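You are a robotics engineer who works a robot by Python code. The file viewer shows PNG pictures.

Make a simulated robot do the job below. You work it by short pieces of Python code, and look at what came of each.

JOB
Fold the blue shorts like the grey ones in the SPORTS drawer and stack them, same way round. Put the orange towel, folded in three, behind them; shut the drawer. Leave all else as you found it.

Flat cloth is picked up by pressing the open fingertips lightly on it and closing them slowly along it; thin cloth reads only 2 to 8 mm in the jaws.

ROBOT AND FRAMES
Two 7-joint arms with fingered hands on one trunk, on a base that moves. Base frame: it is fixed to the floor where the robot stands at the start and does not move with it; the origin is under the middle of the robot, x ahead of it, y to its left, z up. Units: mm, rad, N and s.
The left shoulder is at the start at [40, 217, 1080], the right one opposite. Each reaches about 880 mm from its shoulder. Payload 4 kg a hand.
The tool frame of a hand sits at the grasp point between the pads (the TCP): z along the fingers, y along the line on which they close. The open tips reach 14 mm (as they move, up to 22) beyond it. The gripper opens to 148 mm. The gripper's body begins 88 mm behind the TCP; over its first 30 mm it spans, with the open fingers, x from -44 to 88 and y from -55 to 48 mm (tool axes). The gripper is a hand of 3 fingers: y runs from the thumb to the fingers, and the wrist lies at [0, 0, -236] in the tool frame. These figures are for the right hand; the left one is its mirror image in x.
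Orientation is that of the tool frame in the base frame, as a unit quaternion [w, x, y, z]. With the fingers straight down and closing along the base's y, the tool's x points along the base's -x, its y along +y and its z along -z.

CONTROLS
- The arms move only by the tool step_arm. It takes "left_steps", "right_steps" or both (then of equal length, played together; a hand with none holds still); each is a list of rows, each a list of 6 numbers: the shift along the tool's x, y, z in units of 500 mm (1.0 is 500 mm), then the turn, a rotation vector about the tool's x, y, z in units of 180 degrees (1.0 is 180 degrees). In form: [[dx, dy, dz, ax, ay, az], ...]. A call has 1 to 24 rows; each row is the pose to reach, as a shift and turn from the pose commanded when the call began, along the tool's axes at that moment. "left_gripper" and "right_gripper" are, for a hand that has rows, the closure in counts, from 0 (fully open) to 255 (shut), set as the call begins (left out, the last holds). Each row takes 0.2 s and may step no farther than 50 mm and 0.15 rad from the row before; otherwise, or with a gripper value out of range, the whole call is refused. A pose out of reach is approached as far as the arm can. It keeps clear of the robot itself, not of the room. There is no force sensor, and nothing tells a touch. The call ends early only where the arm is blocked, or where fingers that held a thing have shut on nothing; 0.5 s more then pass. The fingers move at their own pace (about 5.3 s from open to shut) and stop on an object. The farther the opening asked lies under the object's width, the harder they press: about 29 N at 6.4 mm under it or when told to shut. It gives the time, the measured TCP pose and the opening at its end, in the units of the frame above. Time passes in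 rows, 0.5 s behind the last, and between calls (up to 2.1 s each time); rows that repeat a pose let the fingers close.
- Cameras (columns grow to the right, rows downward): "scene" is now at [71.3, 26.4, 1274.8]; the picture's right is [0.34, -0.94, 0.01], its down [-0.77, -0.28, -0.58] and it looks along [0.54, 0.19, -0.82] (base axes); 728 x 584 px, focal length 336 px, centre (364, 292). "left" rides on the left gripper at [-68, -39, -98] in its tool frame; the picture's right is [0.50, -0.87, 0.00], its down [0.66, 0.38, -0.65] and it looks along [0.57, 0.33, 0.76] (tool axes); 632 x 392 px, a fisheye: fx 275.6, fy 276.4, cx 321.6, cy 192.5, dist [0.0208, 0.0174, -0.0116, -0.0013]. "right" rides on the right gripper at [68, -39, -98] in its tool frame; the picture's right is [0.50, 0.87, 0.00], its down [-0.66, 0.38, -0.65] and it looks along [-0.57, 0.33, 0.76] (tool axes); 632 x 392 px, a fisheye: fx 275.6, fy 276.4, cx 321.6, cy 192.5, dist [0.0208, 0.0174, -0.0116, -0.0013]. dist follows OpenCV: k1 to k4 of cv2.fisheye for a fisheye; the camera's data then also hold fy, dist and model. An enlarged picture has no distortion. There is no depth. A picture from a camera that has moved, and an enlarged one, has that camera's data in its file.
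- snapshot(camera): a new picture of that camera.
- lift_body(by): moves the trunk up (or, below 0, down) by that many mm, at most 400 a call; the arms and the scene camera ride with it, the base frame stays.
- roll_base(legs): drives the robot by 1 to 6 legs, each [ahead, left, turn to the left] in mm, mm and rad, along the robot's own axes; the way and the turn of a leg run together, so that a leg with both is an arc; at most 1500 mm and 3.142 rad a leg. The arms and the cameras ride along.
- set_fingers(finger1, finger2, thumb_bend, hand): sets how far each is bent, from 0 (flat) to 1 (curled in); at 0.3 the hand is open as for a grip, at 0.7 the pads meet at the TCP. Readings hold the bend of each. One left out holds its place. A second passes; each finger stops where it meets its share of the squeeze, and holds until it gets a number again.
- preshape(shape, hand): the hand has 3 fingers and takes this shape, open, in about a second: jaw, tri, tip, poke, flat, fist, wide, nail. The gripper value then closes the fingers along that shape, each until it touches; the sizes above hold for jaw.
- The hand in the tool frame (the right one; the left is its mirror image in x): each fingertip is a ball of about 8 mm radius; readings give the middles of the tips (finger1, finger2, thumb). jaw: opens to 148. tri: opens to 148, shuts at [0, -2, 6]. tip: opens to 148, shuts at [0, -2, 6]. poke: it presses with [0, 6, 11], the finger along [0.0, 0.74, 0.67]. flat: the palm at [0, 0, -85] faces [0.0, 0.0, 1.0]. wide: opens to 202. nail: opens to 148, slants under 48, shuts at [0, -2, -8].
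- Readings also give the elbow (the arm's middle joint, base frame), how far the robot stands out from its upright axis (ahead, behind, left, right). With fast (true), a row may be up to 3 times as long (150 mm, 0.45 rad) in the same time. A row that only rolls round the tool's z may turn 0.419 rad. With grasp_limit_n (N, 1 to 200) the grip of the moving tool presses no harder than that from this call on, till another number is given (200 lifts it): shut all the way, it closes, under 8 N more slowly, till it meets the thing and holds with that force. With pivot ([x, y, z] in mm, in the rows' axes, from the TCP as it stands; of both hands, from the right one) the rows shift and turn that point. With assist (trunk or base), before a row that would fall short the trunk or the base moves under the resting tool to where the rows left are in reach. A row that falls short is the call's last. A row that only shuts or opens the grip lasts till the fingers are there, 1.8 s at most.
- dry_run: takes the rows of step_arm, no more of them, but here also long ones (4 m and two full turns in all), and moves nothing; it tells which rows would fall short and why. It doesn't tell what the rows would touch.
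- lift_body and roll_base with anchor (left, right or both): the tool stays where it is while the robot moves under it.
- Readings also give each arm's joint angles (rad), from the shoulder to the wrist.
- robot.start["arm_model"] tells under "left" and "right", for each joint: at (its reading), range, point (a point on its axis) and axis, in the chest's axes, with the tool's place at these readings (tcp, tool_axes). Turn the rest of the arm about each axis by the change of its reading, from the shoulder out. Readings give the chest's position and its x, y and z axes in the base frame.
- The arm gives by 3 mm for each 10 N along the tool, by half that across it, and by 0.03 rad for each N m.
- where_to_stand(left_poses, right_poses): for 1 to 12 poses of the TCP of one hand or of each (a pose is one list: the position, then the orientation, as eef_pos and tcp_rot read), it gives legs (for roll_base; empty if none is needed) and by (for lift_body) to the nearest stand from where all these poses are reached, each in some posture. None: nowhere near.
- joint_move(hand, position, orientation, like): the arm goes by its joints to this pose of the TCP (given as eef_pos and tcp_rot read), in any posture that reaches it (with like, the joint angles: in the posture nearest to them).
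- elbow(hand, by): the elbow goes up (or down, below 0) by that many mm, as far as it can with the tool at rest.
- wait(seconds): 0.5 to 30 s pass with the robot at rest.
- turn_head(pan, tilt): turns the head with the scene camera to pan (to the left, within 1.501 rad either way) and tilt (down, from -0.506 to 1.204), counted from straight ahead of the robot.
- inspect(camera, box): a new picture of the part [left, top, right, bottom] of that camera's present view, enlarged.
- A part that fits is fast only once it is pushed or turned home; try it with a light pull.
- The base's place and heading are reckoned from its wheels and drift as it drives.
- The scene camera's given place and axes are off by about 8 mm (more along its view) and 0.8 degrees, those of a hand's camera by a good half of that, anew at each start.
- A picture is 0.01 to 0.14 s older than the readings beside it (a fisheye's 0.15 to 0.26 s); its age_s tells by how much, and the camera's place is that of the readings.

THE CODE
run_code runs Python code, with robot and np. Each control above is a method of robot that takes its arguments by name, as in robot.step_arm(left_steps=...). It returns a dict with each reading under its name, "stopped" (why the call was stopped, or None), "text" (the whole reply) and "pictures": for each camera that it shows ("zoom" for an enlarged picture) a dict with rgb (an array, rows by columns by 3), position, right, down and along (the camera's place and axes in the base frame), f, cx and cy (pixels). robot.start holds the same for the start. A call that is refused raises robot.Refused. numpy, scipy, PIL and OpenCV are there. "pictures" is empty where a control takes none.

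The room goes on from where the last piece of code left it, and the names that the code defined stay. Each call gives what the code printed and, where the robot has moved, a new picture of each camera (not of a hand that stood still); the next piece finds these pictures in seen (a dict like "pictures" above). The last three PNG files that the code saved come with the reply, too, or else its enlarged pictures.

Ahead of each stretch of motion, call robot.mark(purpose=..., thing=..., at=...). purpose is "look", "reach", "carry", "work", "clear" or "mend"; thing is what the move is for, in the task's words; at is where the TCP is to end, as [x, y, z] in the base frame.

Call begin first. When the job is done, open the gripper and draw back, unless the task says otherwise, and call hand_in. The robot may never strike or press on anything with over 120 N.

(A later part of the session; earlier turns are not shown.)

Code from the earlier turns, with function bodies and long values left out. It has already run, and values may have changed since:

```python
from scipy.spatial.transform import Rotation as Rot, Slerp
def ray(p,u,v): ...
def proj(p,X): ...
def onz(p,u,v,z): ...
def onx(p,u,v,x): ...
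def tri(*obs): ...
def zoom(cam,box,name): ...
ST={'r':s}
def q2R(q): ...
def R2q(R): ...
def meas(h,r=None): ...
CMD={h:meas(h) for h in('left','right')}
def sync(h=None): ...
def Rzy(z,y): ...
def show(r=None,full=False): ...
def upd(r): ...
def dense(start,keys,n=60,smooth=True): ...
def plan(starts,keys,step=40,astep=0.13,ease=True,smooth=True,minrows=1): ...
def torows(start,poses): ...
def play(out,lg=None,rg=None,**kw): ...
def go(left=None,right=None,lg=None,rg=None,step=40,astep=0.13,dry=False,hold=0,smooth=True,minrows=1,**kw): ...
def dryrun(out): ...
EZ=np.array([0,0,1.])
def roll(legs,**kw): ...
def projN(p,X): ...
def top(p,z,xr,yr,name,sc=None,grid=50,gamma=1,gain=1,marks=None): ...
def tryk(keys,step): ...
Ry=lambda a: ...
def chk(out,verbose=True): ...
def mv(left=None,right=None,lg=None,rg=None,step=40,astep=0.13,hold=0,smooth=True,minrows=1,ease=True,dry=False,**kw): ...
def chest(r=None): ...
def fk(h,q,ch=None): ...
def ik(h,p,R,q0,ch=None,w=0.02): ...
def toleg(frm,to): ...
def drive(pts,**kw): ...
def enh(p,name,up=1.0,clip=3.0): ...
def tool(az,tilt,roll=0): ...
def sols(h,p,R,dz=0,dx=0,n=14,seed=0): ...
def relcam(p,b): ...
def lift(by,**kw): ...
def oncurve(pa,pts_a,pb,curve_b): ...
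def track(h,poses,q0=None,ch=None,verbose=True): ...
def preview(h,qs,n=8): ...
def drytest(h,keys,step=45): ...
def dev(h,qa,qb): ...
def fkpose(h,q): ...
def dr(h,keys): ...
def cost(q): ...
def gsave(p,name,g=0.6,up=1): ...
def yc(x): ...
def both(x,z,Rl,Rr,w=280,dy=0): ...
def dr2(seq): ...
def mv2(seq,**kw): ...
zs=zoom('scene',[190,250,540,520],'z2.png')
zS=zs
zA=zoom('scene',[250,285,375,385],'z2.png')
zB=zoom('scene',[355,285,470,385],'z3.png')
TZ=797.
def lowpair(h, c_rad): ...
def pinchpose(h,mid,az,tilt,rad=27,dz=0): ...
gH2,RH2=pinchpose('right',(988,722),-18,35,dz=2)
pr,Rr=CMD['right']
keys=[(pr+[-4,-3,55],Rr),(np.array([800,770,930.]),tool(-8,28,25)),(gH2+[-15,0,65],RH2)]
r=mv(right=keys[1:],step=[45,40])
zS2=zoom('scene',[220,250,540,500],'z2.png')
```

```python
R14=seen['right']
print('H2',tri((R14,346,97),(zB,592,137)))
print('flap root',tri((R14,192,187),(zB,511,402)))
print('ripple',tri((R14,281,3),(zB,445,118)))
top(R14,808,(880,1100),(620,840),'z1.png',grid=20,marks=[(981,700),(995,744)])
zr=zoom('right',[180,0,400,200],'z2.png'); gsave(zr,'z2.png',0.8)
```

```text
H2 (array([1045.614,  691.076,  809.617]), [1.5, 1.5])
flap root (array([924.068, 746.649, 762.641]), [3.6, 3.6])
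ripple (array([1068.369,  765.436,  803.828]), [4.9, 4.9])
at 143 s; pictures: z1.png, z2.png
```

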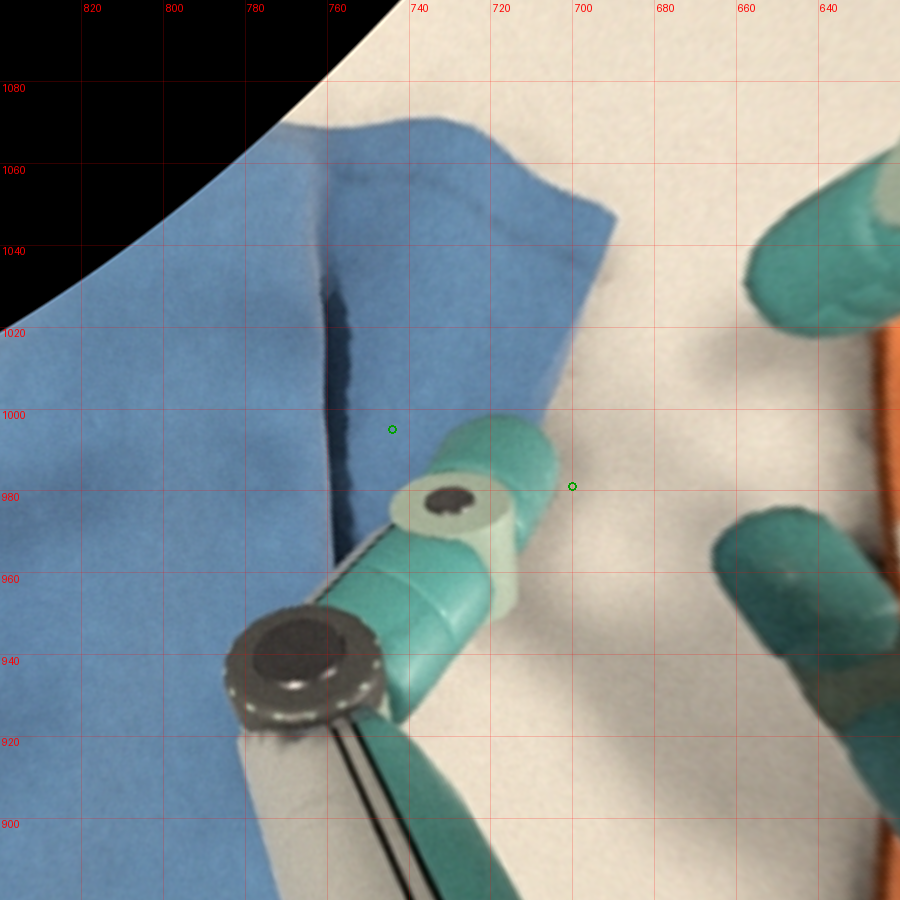

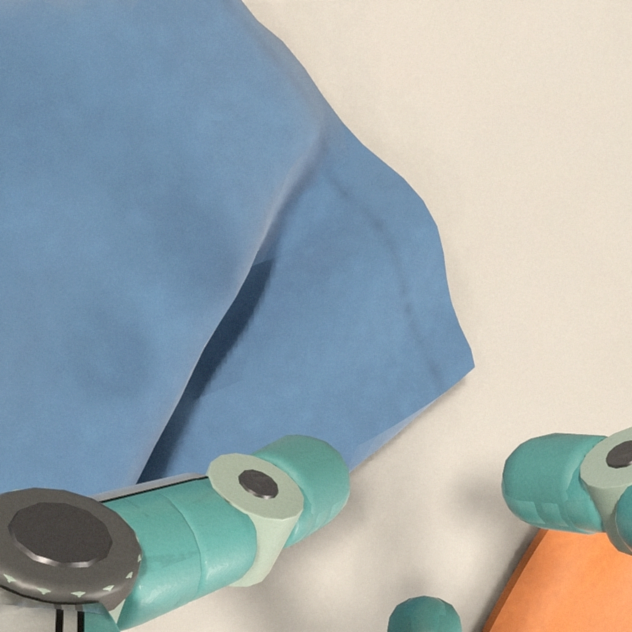

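```python
gH2,RH2=pinchpose('right',(990,719),-18,35,dz=1)
r=mv(right=[(gH2,RH2)],step=20); show(full=True)
def tipsW(h):
    p,R=meas(h); return np.array([p+R.apply(t) for t in ST['r'][h+'_fingertips']])
print(tipsW('right'))
```

```text
t 144.4 stopped None base [309.0, 989.1, -0.048] trunk [-500.0, 5.0]
  left [ 649.9 1116.6  830.3] z [ 0.372 -0.064 -0.926] y [ 0.912 -0.158  0.377] gap 0.0 err [-1.9  0.5  2.3] elbow [340.0, 1290.0, 976.0]
    tips [[-5.7, 6.7, 6.0], [6.2, 4.6, 6.4], [0.3, -7.9, 7.0]] bend [0.7, 0.7, 0.7] q [-0.145, 0.286, -0.48, 2.192, 0.635, -1.911, 1.058]
  right [997.5 718.  821.8] z [ 0.549 -0.178 -0.816] y [ 0.121 -0.95   0.288] gap 36.5 err [0.3 1.4 3.1] elbow [600.0, 710.0, 1082.0]
    tips [[23.3, 13.1, 6.1], [-22.4, 13.1, 6.3], [0.4, -24.6, 4.8]] bend [0.6, 0.6, 0.6] q [0.749, 0.164, -0.606, 0.784, 0.405, -1.054, 2.049]
[[1021.703  710.476  832.256]
 [ 984.035  698.668  809.228]
 [ 997.482  740.614  810.986]]
at 144 s; pictures: scene, right
```

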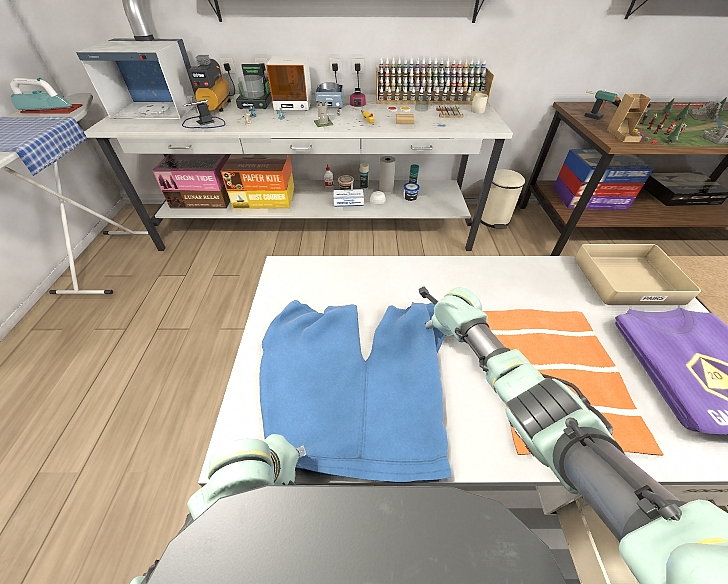

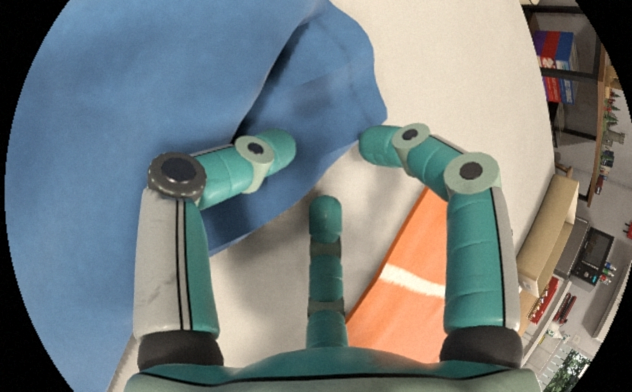

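```python
r=mv(right=[(gH2+[-3,1,-5.5],RH2)],rg=255,minrows=8,ease=False); show(full=True); print(tipsW('right'))
```

```text
t 148.2 stopped None base [309.1, 989.1, -0.048] trunk [-500.0, 5.0]
  left [ 650.2 1116.5  830.3] z [ 0.372 -0.064 -0.926] y [ 0.912 -0.158  0.377] gap 0.0 err [-1.6  0.4  2.3] elbow [340.0, 1289.0, 976.0]
    tips [[-5.7, 6.7, 6.0], [6.2, 4.6, 6.4], [0.3, -7.9, 7.0]] bend [0.7, 0.7, 0.7] q [-0.143, 0.286, -0.48, 2.192, 0.635, -1.913, 1.058]
  right [996.7 718.6 818.3] z [ 0.551 -0.176 -0.815] y [ 0.122 -0.95   0.287] gap 0.0 err [2.5 1.  5.1] elbow [599.0, 711.0, 1080.0]
    tips [[3.3, 5.5, 6.4], [-6.8, 4.7, 5.0], [0.1, -8.9, 5.9]] bend [0.7, 0.7, 0.7] q [0.745, 0.162, -0.606, 0.778, 0.394, -1.038, 2.049]
[[1003.622  713.1    816.318]
 [ 994.418  711.505  812.153]
 [ 998.953  726.046  810.985]]
at 148 s; pictures: scene, right
```

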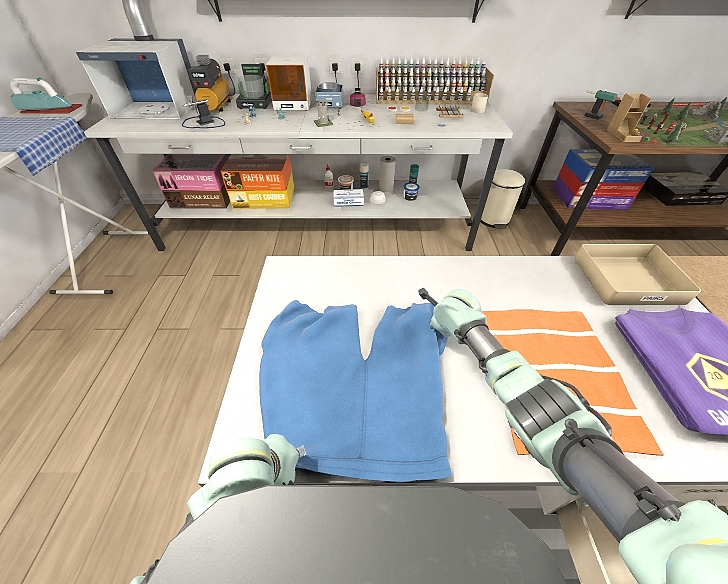

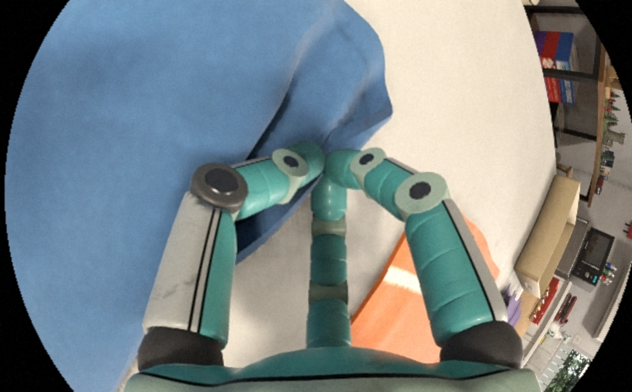

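```python
zr=zoom('right',[260,100,400,240],'z2.png'); gsave(zr,'z2.png',0.8)
```

```text
at 148 s; pictures: z2.png
```

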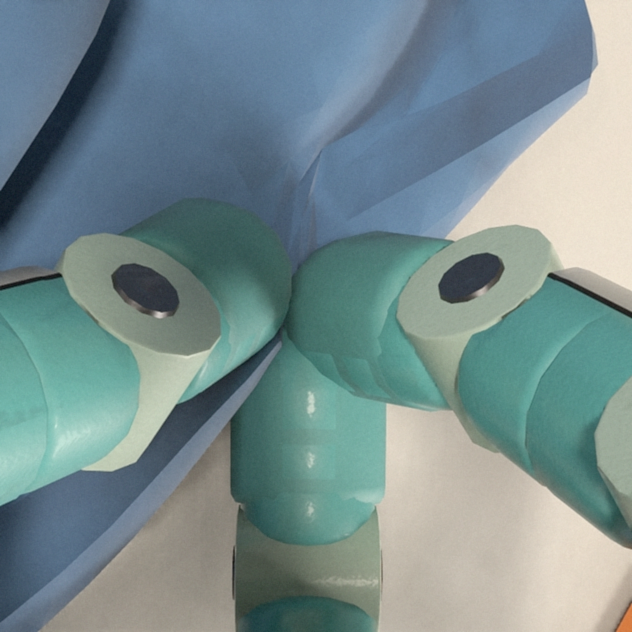

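```python
robot.mark(purpose='work',thing='blue shorts (smooth the right leg)',at=[985,645,850])
r=mv(right=[(np.array([993,705,850.]),RH2),(np.array([985,650,865.]),RH2)],step=16); show(full=True)
zS2=zoom('scene',[220,250,540,500],'z2.png'); top(zS2,805,(580,1160),(600,1260),'z1.png')
```

```text
t 150.5 stopped None base [309.0, 989.1, -0.048] trunk [-500.0, 5.0]
  left [ 650.4 1116.4  830.1] z [ 0.373 -0.063 -0.926] y [ 0.912 -0.158  0.379] gap 0.0 err [-1.4  0.3  2.1] elbow [339.0, 1290.0, 976.0]
    tips [[-5.7, 6.7, 6.0], [6.2, 4.6, 6.4], [0.3, -7.9, 7.0]] bend [0.7, 0.7, 0.7] q [-0.145, 0.286, -0.48, 2.194, 0.635, -1.913, 1.058]
  right [985.3 650.5 864. ] z [ 0.544 -0.176 -0.82 ] y [ 0.125 -0.95   0.287] gap 0.0 err [ 0.3  0.5 -1. ] elbow [578.0, 652.0, 1079.0]
    tips [[3.3, 5.5, 6.4], [-6.8, 4.7, 5.0], [-0.1, -9.6, 5.6]] bend [0.7, 0.7, 0.7] q [0.702, 0.325, -0.536, 1.037, 0.578, -1.234, 1.995]
at 151 s; pictures: scene, right, z2.png, z1.png
```

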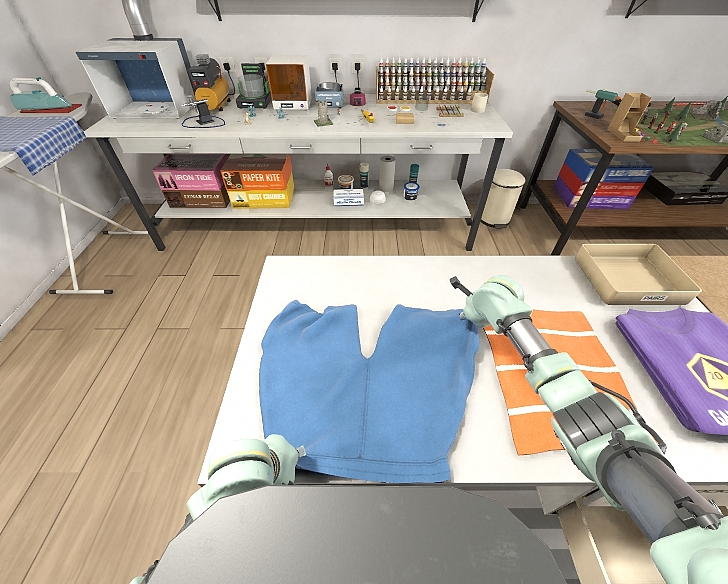

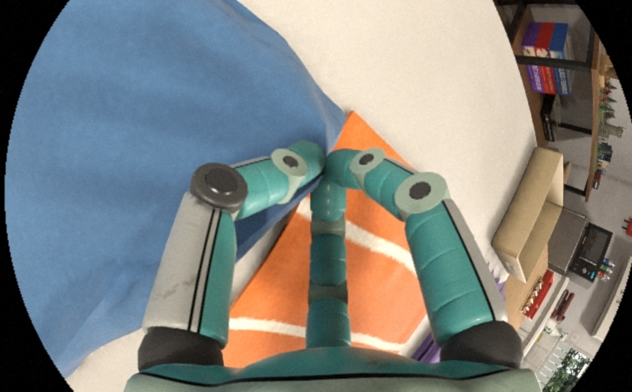

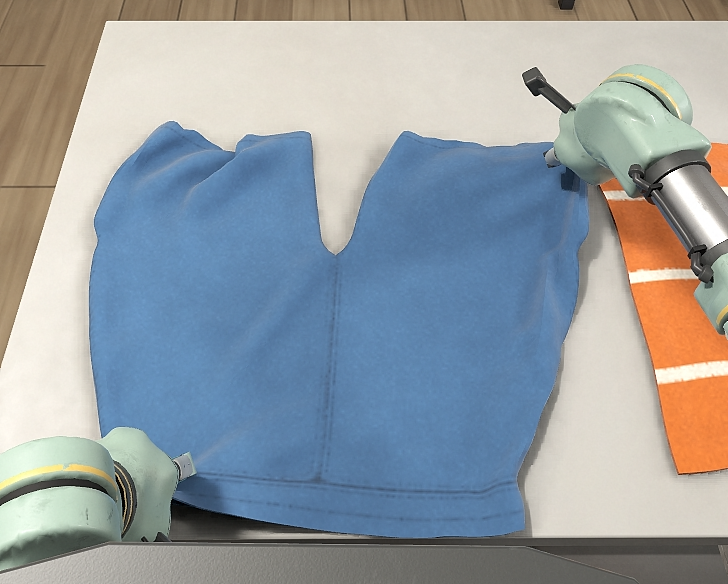

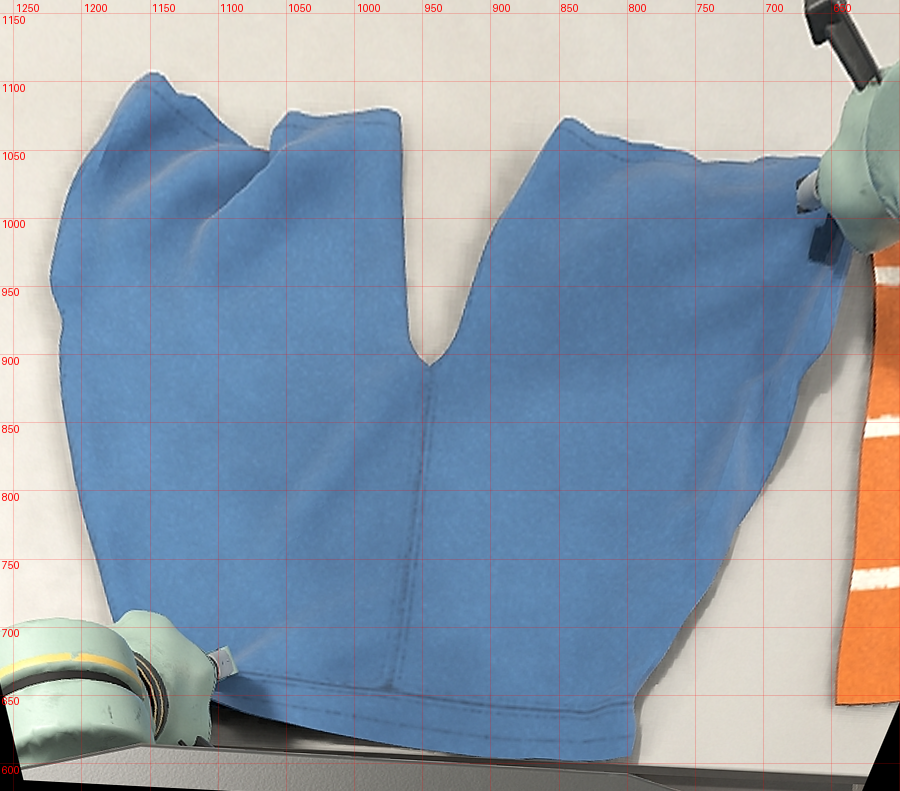

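```python
def play(out,lg=None,rg=None,release=False,tol=15,**kw):
    first=True
    while True:
        n=len(next(iter(out.values()))); nc=int(np.ceil(n/24)); k=int(round(n/nc)); a={}
        for h in out: a[h+'_steps']=torows(CMD[h],out[h][:k])
        if first:
            if lg is not None: a['left_gripper']=int(lg)
            if rg is not None: a['right_gripper']=int(rg)
        first=False
        r=upd(robot.step_arm(**a,**kw))
        if release and r['stopped'] and 'left the tool' in r['stopped']:
            import re; row=int(re.search(r'row (\d+)',r['stopped']).group(1)); print('(',r['stopped'][:70],')')
            for h in out: sync(h)
            h0=list(out)[0]; i=int(np.argmin([np.linalg.norm(p-CMD[h0][0]) for p,_ in out[h0][:row]]))
            rest={h:out[h][i+1:] or [out[h][-1]] for h in out}
            fix=plan(CMD,{h:[rest[h][0]] for h in out},step=45,ease=False)
            out={h:fix[h]+rest[h][1:] for h in out}; continue
        for h in out: CMD[h]=out[h][k-1]
        if r['stopped'] is not None or any(np.linalg.norm(meas(h)[0]-CMD[h][0])>tol for h in out):
            print('!!',r['stopped'],[l for l in r['text'].split('\n') if 'reach' in l or 'short' in l]); show()
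            for h in out: sync(h)
            raise RuntimeError('move fell short')
        if k>=n: return r
        out={h:out[h][k:] for h in out}
robot.mark(purpose='work',thing='blue shorts (smooth the right leg)',at=[999,657,824])
r=mv(right=[(np.array([999,657,824.]),RH2)],step=18)
robot.mark(purpose='clear',thing='blue shorts (right side seam)',at=[975,690,900])
r=mv(right=[CMD['right']],rg=185,release=True)
r=mv(right=[(np.array([985,662,865.]),RH2),(np.array([930,720,930.]),tool(0,35,60))],step=[20,40],release=True); show(full=True)
zS2=zoom('scene',[220,250,540,500],'z2.png'); top(zS2,805,(580,1160),(600,1260),'z1.png')
```

```text
t 154.7 stopped None base [309.0, 989.1, -0.048] trunk [-500.0, 5.0]
  left [ 650.3 1116.3  830.1] z [ 0.373 -0.063 -0.926] y [ 0.912 -0.158  0.379] gap 0.0 err [-1.5  0.2  2.1] elbow [339.0, 1290.0, 976.0]
    tips [[-5.7, 6.7, 6.0], [6.2, 4.6, 6.4], [0.3, -7.9, 7.0]] bend [0.7, 0.7, 0.7] q [-0.145, 0.286, -0.48, 2.194, 0.637, -1.913, 1.058]
  right [929.  720.  928.7] z [ 0.575 -0.004 -0.818] y [ 0.408 -0.865  0.291] gap 40.3 err [-1.   0.  -1.3] elbow [538.0, 615.0, 1063.0]
    tips [[23.9, 15.2, 6.1], [-24.6, 14.8, 5.7], [-0.4, -28.0, 6.2]] bend [0.59, 0.59, 0.6] q [0.586, 0.44, -0.559, 1.564, 0.845, -1.55, 1.967]
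at 155 s; pictures: scene, right, z2.png, z1.png
```

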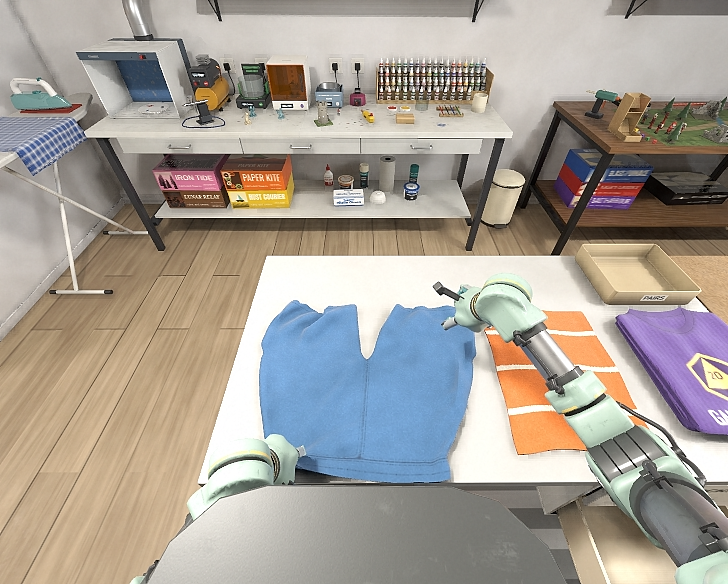

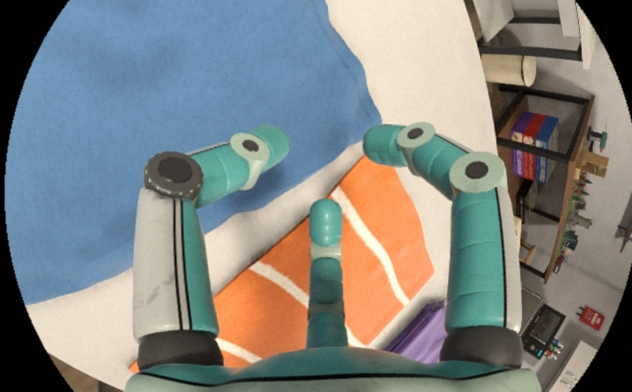

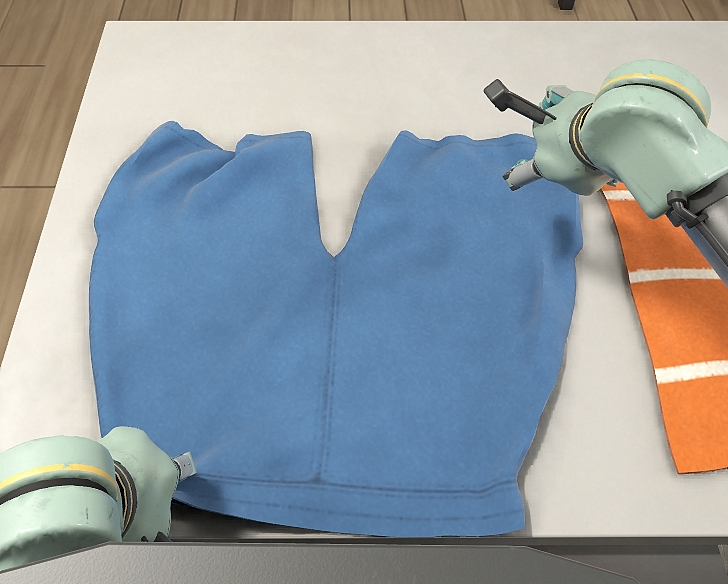

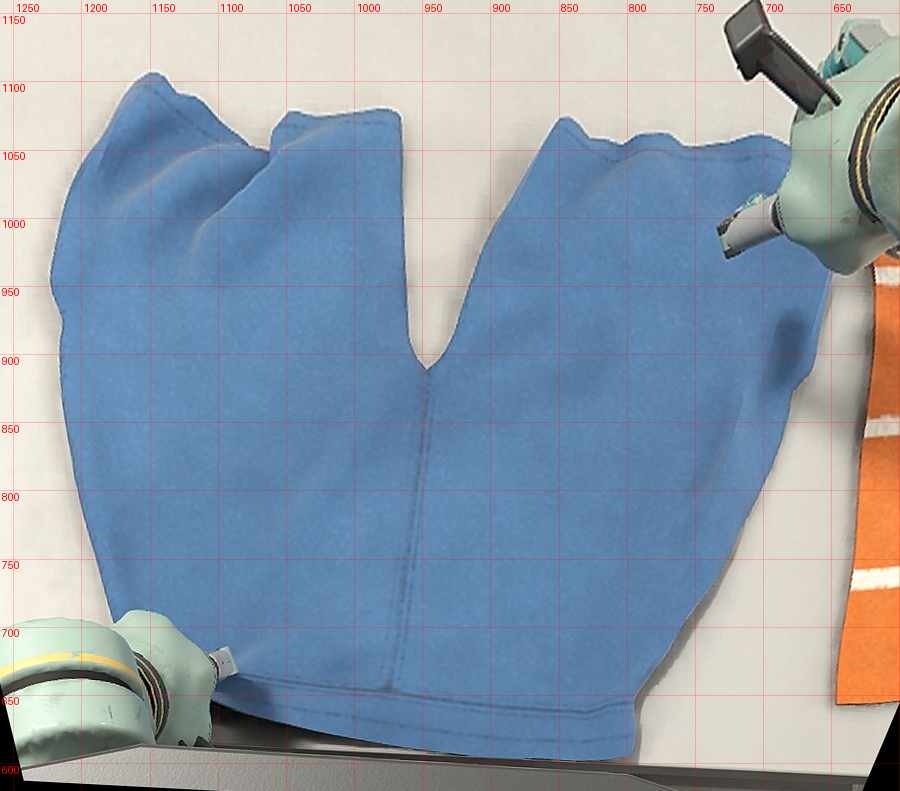

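```python
def emu(pose,b,dz=0):
    """pose as it would be for base b, expressed for the present base"""
    b0=ST['r']['robot x, y, heading']; Rz=Rot.from_rotvec([0,0,b0[2]-b[2]])
    return (Rz.apply(np.array(pose[0],float)-[b[0],b[1],dz])+[b0[0],b0[1],0],Rz*pose[1])
gH1,RH1=pinchpose('right',(1005,1200),12,38,dz=1)
W1=CMD['left']
bA=[312,1150,0.15]; bB=[312,930,-0.048]
up=lambda p,d:(p[0]+np.array(d,float),p[1])
def foldL(t): return Rot.from_rotvec([0,0,0])*tool(-10-60*t,20+5*t,120*t)
for t in (0,.25,.5,.75,1): print(t,foldL(t).as_matrix().T.round(2).tolist())
b0=list(ST['r']['robot x, y, heading'])
seq=[(emu(W1,[312,1070,0.05]),up(CMD['right'],[0,0,0])),
     (emu(W1,bA),emu(up((gH1,RH1),[-20,-20,90]),bA)),(emu(W1,bA),emu((gH1,RH1),bA)),
     (emu(([640,1070,900],foldL(.25)),bA),emu(([1010,1130,980],tool(10,45,60)),bA)),
     (emu(([635,1040,920],foldL(.35)),bA),emu(([1010,1060,1030],tool(5,48,60)),bA)),
     (emu(([632,900,915],foldL(.7)),bB),emu(([1000,800,1000],tool(-10,45,60)),bB)),
     (emu(([625,835,835],foldL(1)),bB),emu(([995,660,835],tool(-18,38,60)),bB))]
print(dr2(seq))
```

```text
0 [[0.17, 0.98, 0.0], [0.93, -0.16, 0.34], [0.34, -0.06, -0.94]]
0.25 [[0.79, 0.59, 0.18], [0.52, -0.79, 0.31], [0.33, -0.15, -0.93]]
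0.5 [[0.93, -0.13, 0.33], [-0.2, -0.96, 0.19], [0.29, -0.25, -0.92]]
0.75 [[0.53, -0.75, 0.4], [-0.82, -0.57, 0.0], [0.23, -0.33, -0.92]]
1 [[-0.2, -0.91, 0.37], [-0.97, 0.13, -0.21], [0.14, -0.4, -0.91]]
['every row is in reach']
at 155 s; pictures: scene
```

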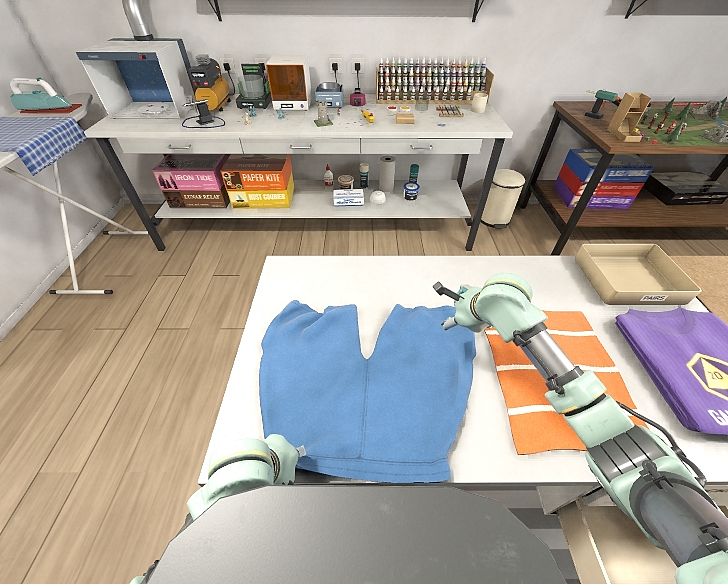

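```python
robot.mark(purpose='reach',thing='blue shorts (left side seam)',at=[float(v) for v in gH1])
r=drive([bA],anchor='left'); sync('right'); show(full=True)
r=mv(right=[(gH1+[-25,-15,95],RH1)],step=40); show(full=True)
```

```text
[[ 11.217 160.8     0.198]]
t 156.8 stopped None base [311.9, 1041.9, 0.021] trunk [-500.0, 5.0]
  left [ 649.8 1116.3  829.6] z [ 0.372 -0.061 -0.926] y [ 0.913 -0.158  0.377] gap 0.0 err [-2.   0.2  1.6] elbow [340.0, 1286.0, 965.0]
    tips [[-5.7, 6.7, 6.0], [6.2, 4.6, 6.4], [0.3, -7.9, 7.0]] bend [0.7, 0.7, 0.7] q [-0.089, 0.12, -0.611, 2.107, 0.527, -1.969, 1.059]
  right [951.2 821.2 928.5] z [ 0.573  0.038 -0.819] y [ 0.468 -0.835  0.289] gap 40.3 err [0. 0. 0.] elbow [569.0, 690.0, 1064.0]
    tips [[23.9, 15.2, 6.1], [-24.6, 14.8, 5.7], [-0.4, -28.0, 6.2]] bend [0.59, 0.59, 0.6] q [0.59, 0.44, -0.557, 1.56, 0.846, -1.548, 1.967]
t 160.3 stopped None base [311.9, 1041.9, 0.021] trunk [-500.0, 5.0]
  left [ 649.8 1117.9  830.4] z [ 0.373 -0.062 -0.926] y [ 0.912 -0.156  0.379] gap 0.0 err [-2.   1.8  2.4] elbow [340.0, 1286.0, 965.0]
    tips [[-5.7, 6.7, 6.0], [6.2, 4.6, 6.4], [0.3, -7.9, 7.0]] bend [0.7, 0.7, 0.7] q [-0.091, 0.119, -0.611, 2.11, 0.527, -1.97, 1.059]
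  right [ 986.4 1187.5  914.5] z [ 0.603  0.125 -0.788] y [ 0.566 -0.763  0.312] gap 40.3 err [-0.4  1.1  0.5] elbow [635.0, 974.0, 1142.0]
    tips [[23.9, 15.2, 6.1], [-24.6, 14.8, 5.7], [-0.4, -28.0, 6.2]] bend [0.59, 0.59, 0.6] q [0.92, -0.337, -0.855, 0.628, 0.377, -1.129, 2.066]
at 160 s; pictures: scene, right
```

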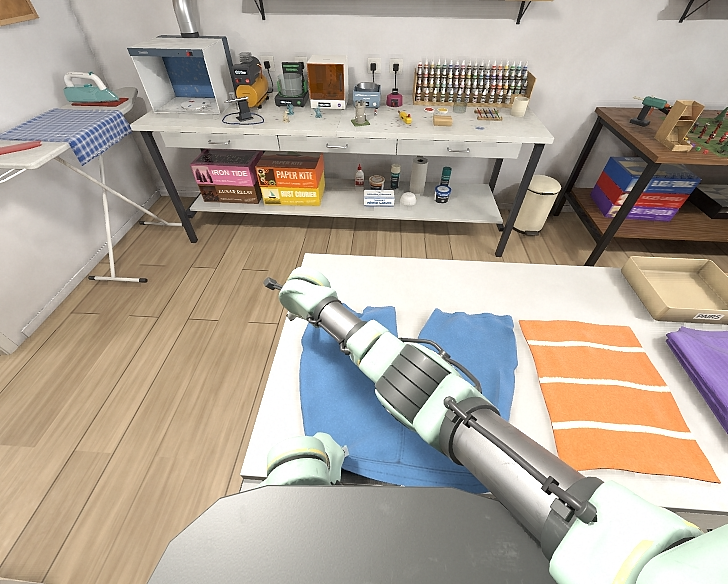

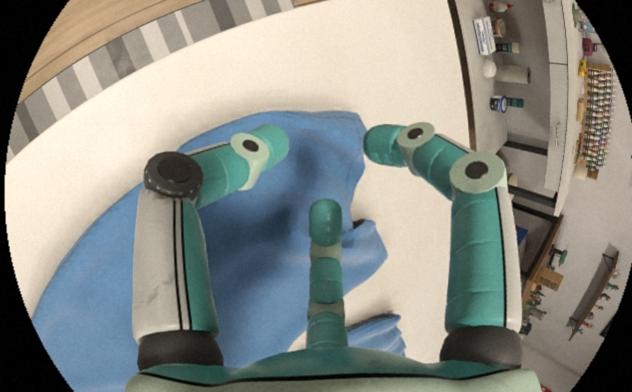

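```python
R15=seen['right'];P15=seen['scene']
zr=zoom('right',[170,70,420,280],'z2.png'); gsave(zr,'z2.png',0.8,1.5)
top(R15,820,(880,1140),(1030,1290),'z1.png',grid=20)
print('corner?',tri((R15,357,114),(zA,267,87)))
print('inner',tri((R15,387,255),(zA,620,118)))
sil=[(267,87),(215,125),(175,168),(130,215),(95,275),(68,340),(75,395),(55,480)]
A=oncurve(R15,[(357,114),(330,111),(300,111),(270,113),(240,119),(200,133),(170,150)],zA,sil)
```

```text
corner? (array([1117.421, 1150.866,  784.629]), [6.2, 6.2])
inner (array([1080.97 ,  966.042,  799.786]), [0.3, 0.3])
(357, 114) [1101. 1159.  798.] [0.2, 0.2]
(330, 111) [1068. 1178.  805.] [0.0, 0.0]
(300, 111) [1038. 1193.  809.] [0.1, 0.1]
(270, 113) [1012. 1204.  812.] [0.1, 0.1]
(240, 119) [ 989. 1212.  812.] [0.2, 0.2]
(200, 133) [ 958. 1218.  814.] [0.3, 0.3]
(170, 150) [ 933. 1217.  802.] [0.1, 0.1]
at 160 s; pictures: z2.png, z1.png
```

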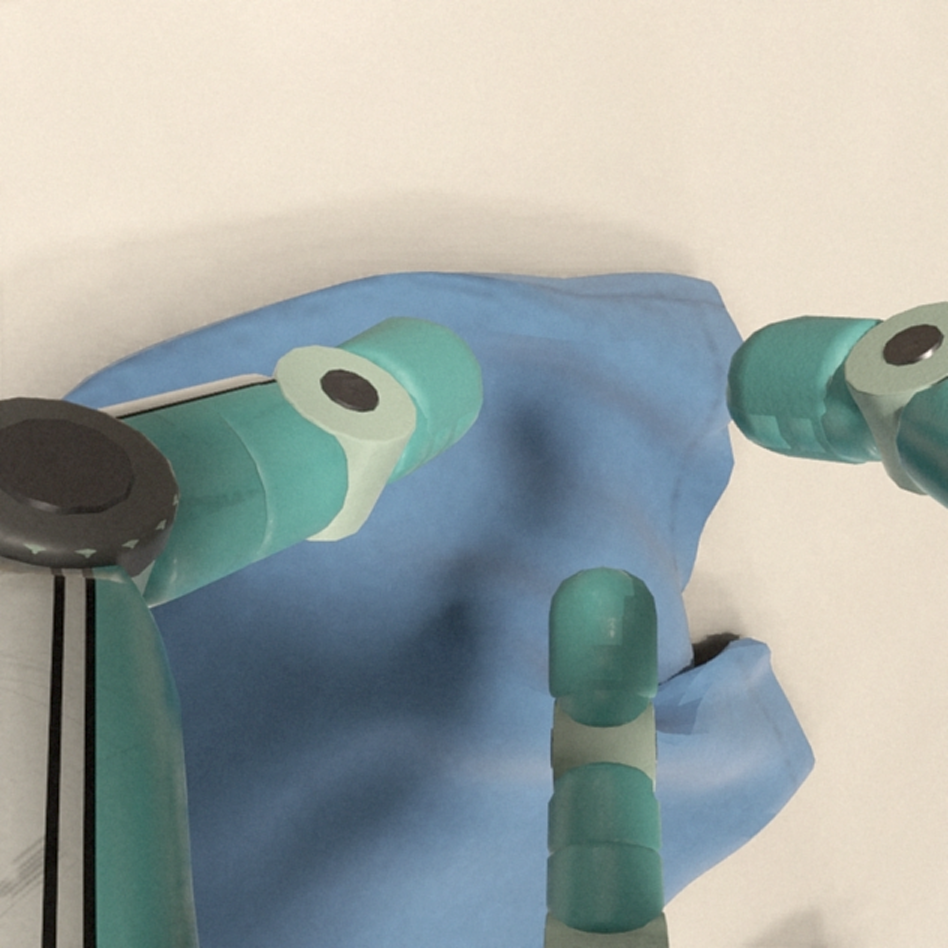

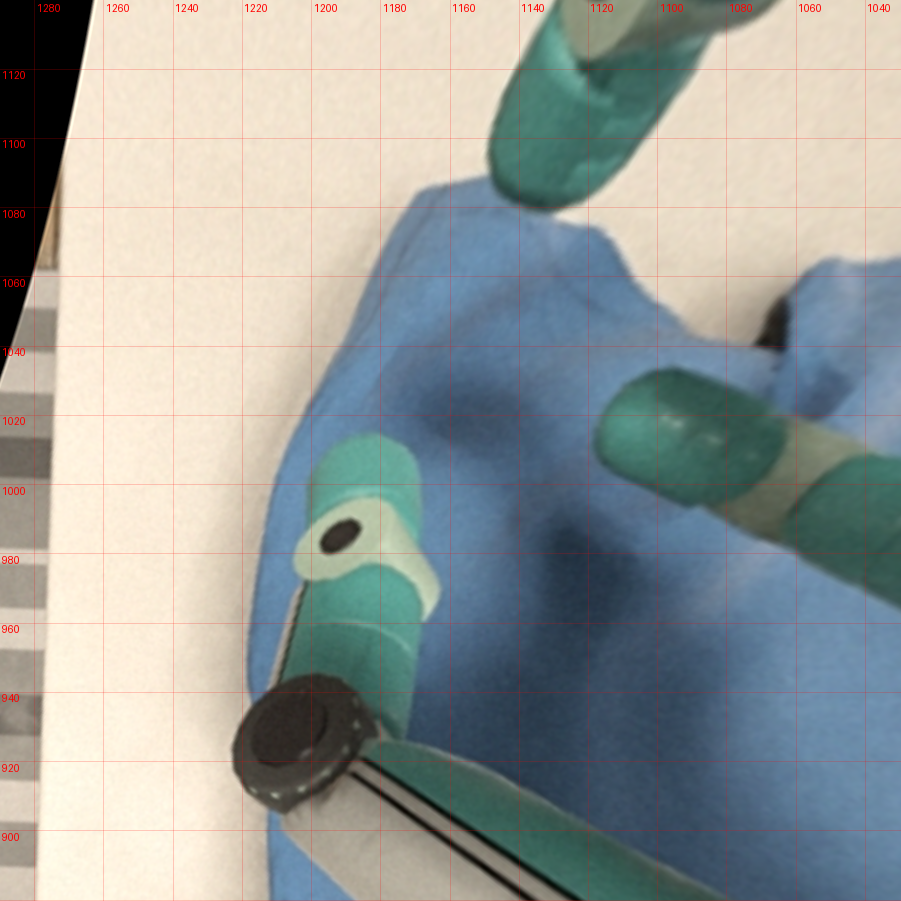

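```python
robot.mark(purpose='reach',thing='blue shorts (left side seam)',at=[1036,1183,820])
r=upd(robot.elbow(hand='left',by=110)); print(r['stopped'],r['left_elbow'],r['left_eef_pos'])
r=drive([[318,1160,0.16]],anchor='both'); print(r['stopped'],[l for l in r['text'].split('\n') if ':' not in l or 'short' in l]); show(full=True)
```

```text
None [562.0, 1409.0, 1071.9] [649.5, 1117.9, 830.2]
[[ 16.762 117.16    0.139]]
None []
t 165.8 stopped None base [321.1, 1158.5, 0.163] trunk [-500.0, 5.0]
  left [ 647.8 1118.1  830.4] z [ 0.381 -0.06  -0.923] y [ 0.911 -0.149  0.385] gap 0.0 err [-4.   2.   2.4] elbow [554.0, 1406.0, 1046.0]
    tips [[-5.7, 6.7, 6.0], [6.2, 4.6, 6.4], [0.3, -7.9, 7.0]] bend [0.7, 0.7, 0.7] q [0.691, 0.051, -1.679, 1.803, 0.93, -1.946, 2.059]
  right [ 984.1 1187.6  915.6] z [ 0.602  0.13  -0.788] y [ 0.568 -0.762  0.309] gap 40.3 err [-2.7  1.2  1.6] elbow [644.0, 962.0, 1063.0]
    tips [[23.9, 15.2, 6.1], [-24.6, 14.8, 5.7], [-0.4, -28.0, 6.2]] bend [0.59, 0.59, 0.6] q [0.686, 0.14, -0.709, 1.319, 0.578, -1.456, 2.086]
at 166 s; pictures: scene
```

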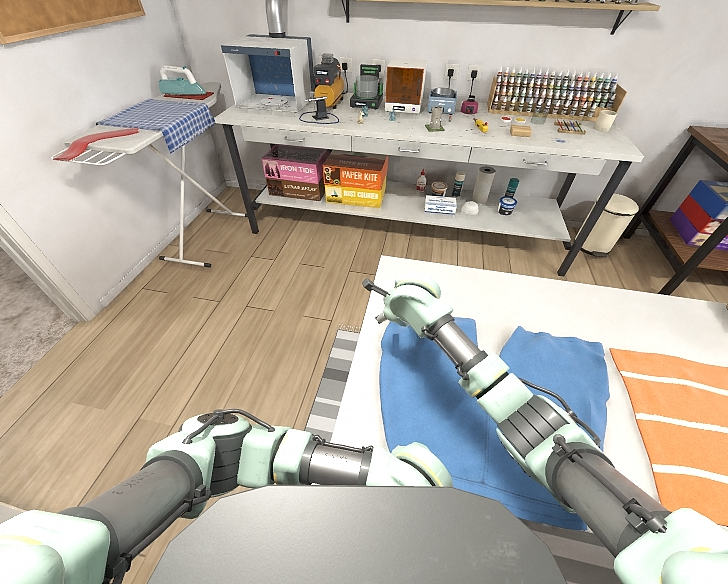

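```python
P16=seen['scene']; R16=robot.snapshot(camera='right')['pictures']['right']
top(R16,815,(880,1140),(1030,1290),'z1.png',grid=20)
zS3=zoom('scene',[360,290,640,540],'z2.png'); top(zS3,805,(580,1160),(600,1260),'z2.png')
for az,ti in [(0,35),(0,42),(8,40),(15,42)]:
    g,R=pinchpose('right',(1025,1185),az,ti,rad=34,dz=1); print(az,ti,dr('right',[(g+[-10,0,50],R),(g+[-3,0,-6],R)])[:140])
```

```text
0 35 every row is in reach
0 42 every row is in reach
8 40 every row is in reach
15 42 every row is in reach
at 166 s; pictures: scene, z1.png, z2.png
```

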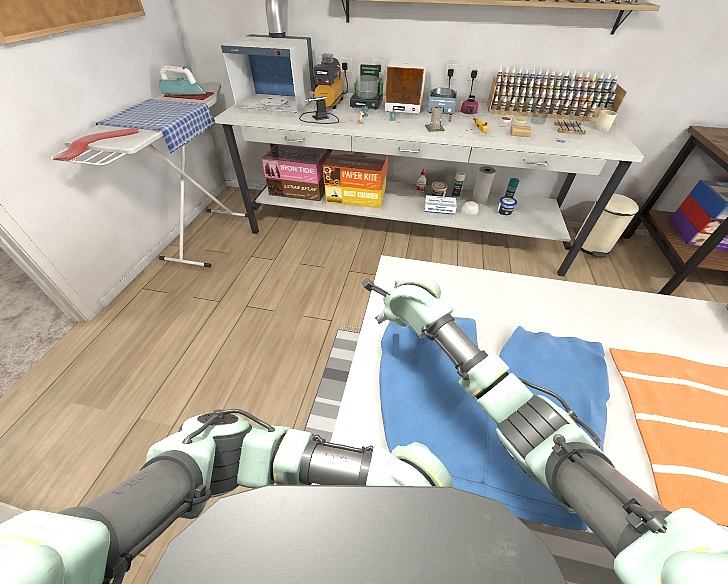

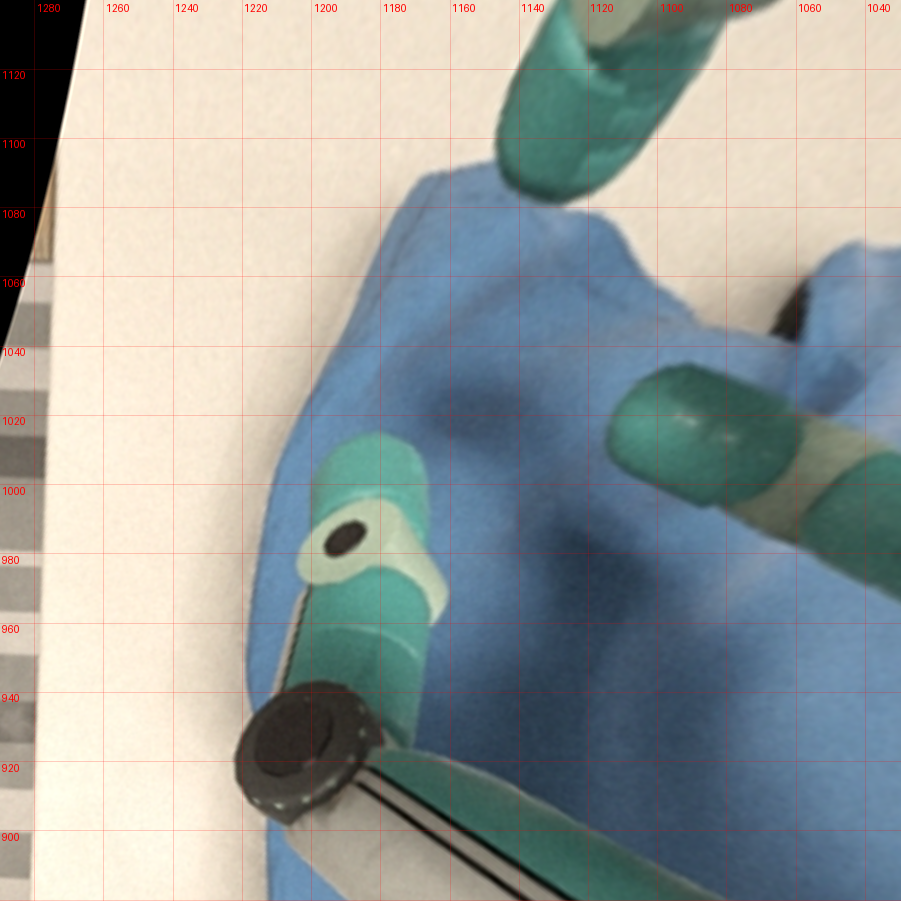

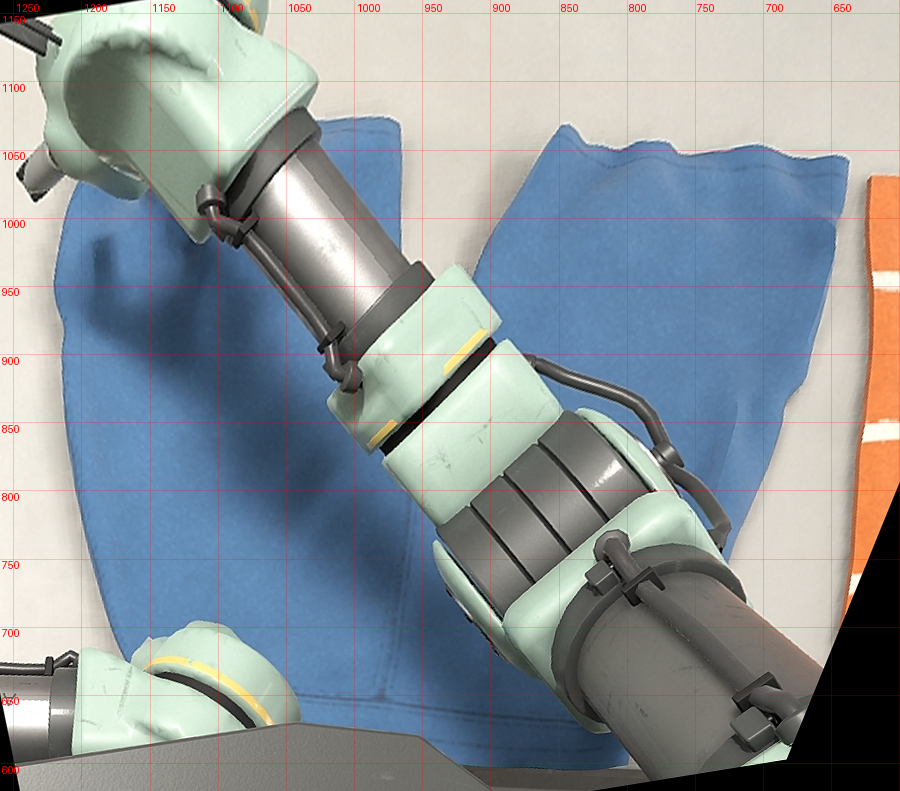

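```python
CMD['right']=(gH1+[-25,-15,95],RH1) if False else CMD['right']
gH1,RH1=pinchpose('right',(1032,1182),-4,38,rad=34,dz=2.5)
robot.mark(purpose='reach',thing='blue shorts (left side seam)',at=[float(v) for v in gH1])
r=mv(right=[(gH1+[-12,0,45],RH1),(gH1,RH1)],rg=165,step=[25,15]); show(); print(tipsW('right'))
r=mv(right=[(gH1+[-4,0,-7],RH1)],rg=255,minrows=10,ease=False); show(full=True); print(tipsW('right'))
zr=zoom('right',[240,90,420,260],'z2.png'); gsave(zr,'z2.png',0.8)
```

```text
t 167.8 stopped None base [321.0, 1158.5, 0.163] trunk [-500.0, 5.0]
  left [ 647.5 1118.8  830.4] z [ 0.381 -0.06  -0.923] y [ 0.911 -0.149  0.385] gap 0.0 err [-4.3  2.7  2.4] elbow [554.0, 1406.0, 1046.0]
  right [1037.6 1182.2  825.5] z [ 0.615 -0.044 -0.788] y [ 0.337 -0.888  0.313] gap 52.3 err [-4.1  0.9  2.8] elbow [675.0, 1066.0, 1125.0]
[[1068.709 1180.449  840.989]
 [1027.085 1153.942  811.641]
 [1030.18  1211.713  810.182]]
t 172.4 stopped None base [321.0, 1158.5, 0.163] trunk [-500.0, 5.0]
  left [ 647.5 1118.9  830.5] z [ 0.381 -0.06  -0.923] y [ 0.911 -0.149  0.385] gap 0.0 err [-4.3  2.8  2.5] elbow [554.0, 1406.0, 1046.0]
    tips [[-5.7, 6.7, 6.0], [6.2, 4.6, 6.4], [0.3, -7.9, 7.0]] bend [0.7, 0.7, 0.7] q [0.691, 0.051, -1.679, 1.803, 0.93, -1.946, 2.059]
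  right [1034.6 1182.5  820.3] z [ 0.616 -0.046 -0.786] y [ 0.335 -0.888  0.315] gap 0.0 err [-3.1  1.2  4.6] elbow [674.0, 1068.0, 1124.0]
    tips [[6.0, 4.0, 6.1], [-11.0, 8.0, 7.9], [-0.7, -2.6, 7.2]] bend [0.69, 0.67, 0.7] q [0.902, -0.131, -0.782, 0.353, 0.202, -0.838, 2.243]
[[1043.975 1181.407  819.957]
 [1034.307 1170.002  810.754]
 [1037.67  1184.157  813.45 ]]
at 172 s; pictures: scene, right, z2.png
```

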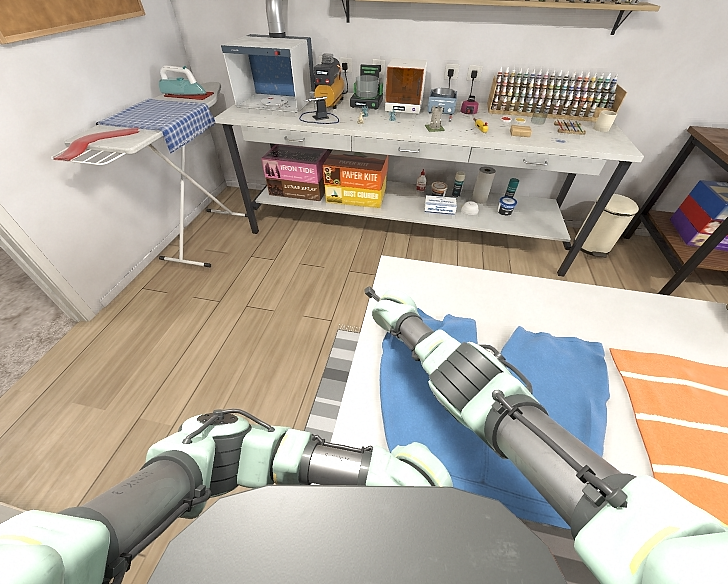

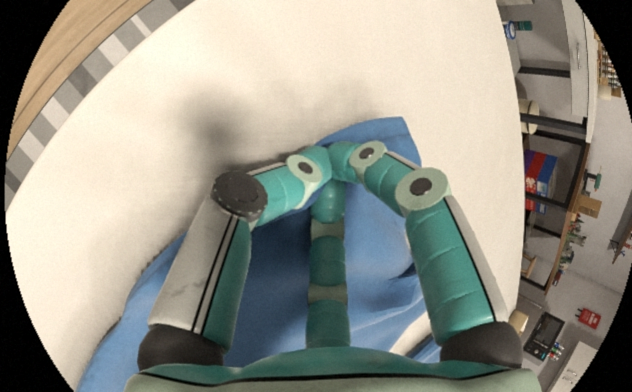

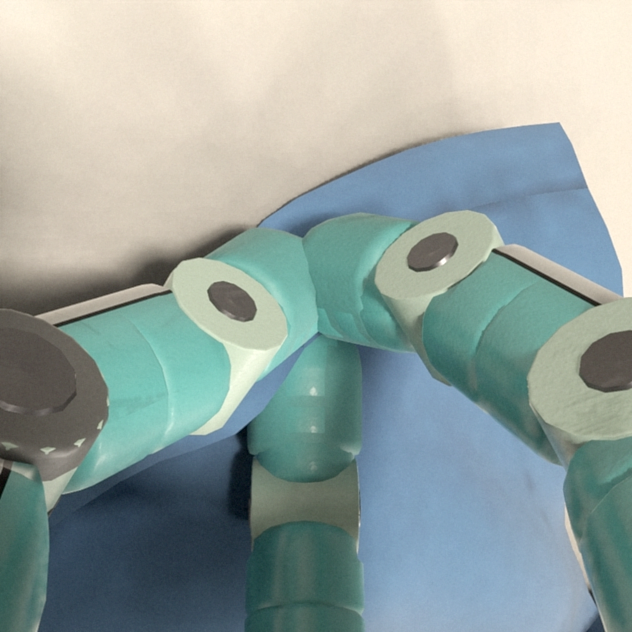

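```python
C0=np.array([615,972,0.]);CS=np.array([0.9955,-0.095,0]);CN=np.array([0.095,0.9955,0])
def sn(s_,n_,h_): return C0+CS*s_+CN*n_+EZ*(TZ+h_)
def tosn(p): d=np.array(p)-C0; return np.array([d@CS,d@CN,p[2]-TZ]).round(0)
def ride(pose,b0,b1):
    Rz=Rot.from_rotvec([0,0,b1[2]-b0[2]]); return (Rz.apply(np.array(pose[0])-[b0[0],b0[1],0])+[b1[0],b1[1],0],Rz*pose[1])
bA=list(ST['r']['robot x, y, heading']); bB=[322,1005,-0.048]
l1=[(sn(26,138,58),tool(-18,20,25)),(sn(30,112,88),tool(-28,20,55))]
r1=[(sn(402,235,95),tool(-3,40,60)),(sn(402,185,195),tool(0,45,60))]
l2=ride(l1[-1],bA,bB); r2=ride(r1[-1],bA,bB); print(tosn(l2[0]),tosn(r2[0]))
l3=[(sn(27,-125,70),tool(-55,24,90)),(sn(26,-138,38),tool(-68,25,112))]
r3=[(sn(400,-210,125),tool(-15,42,60)),(sn(398,-280,34),tool(-18,38,60))]
print(dr2(list(zip(l1,r1))+[(emu(a,bB),emu(b,bB)) for a,b in zip(l3,r3)]))
robot.mark(purpose='work',thing='blue shorts (fold leg on leg)',at=[float(v) for v in r3[-1][0]])
r=mv(left=l1,right=r1,step=25); show(full=True)
```

```text
[  28. -111.   88.] [ 408. -118.  195.]
['every row is in reach']
t 176.1 stopped None base [321.0, 1158.5, 0.163] trunk [-500.0, 5.0]
  left [ 653.9 1081.6  886.3] z [ 0.311 -0.159 -0.937] y [ 0.102 -0.975  0.199] gap 0.0 err [-1.6  1.   1.3] elbow [634.0, 1386.0, 1135.0]
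    tips [[-4.7, 6.0, 5.9], [7.8, 4.8, 6.6], [0.3, -7.9, 7.0]] bend [0.7, 0.69, 0.7] q [1.026, -0.042, -1.854, 1.862, 1.166, -1.744, 0.974]
  right [1032.7 1120.5  991.7] z [ 0.709  0.003 -0.705] y [ 0.358 -0.863  0.356] gap 0.0 err [-0.1  2.5 -0.3] elbow [658.0, 946.0, 1078.0]
    tips [[5.7, 3.2, 8.7], [-11.2, 8.3, 7.7], [-0.7, -2.6, 7.2]] bend [0.69, 0.67, 0.7] q [0.731, 0.18, -0.583, 1.4, 0.499, -1.574, 2.208]
at 176 s; pictures: scene, right, left
```

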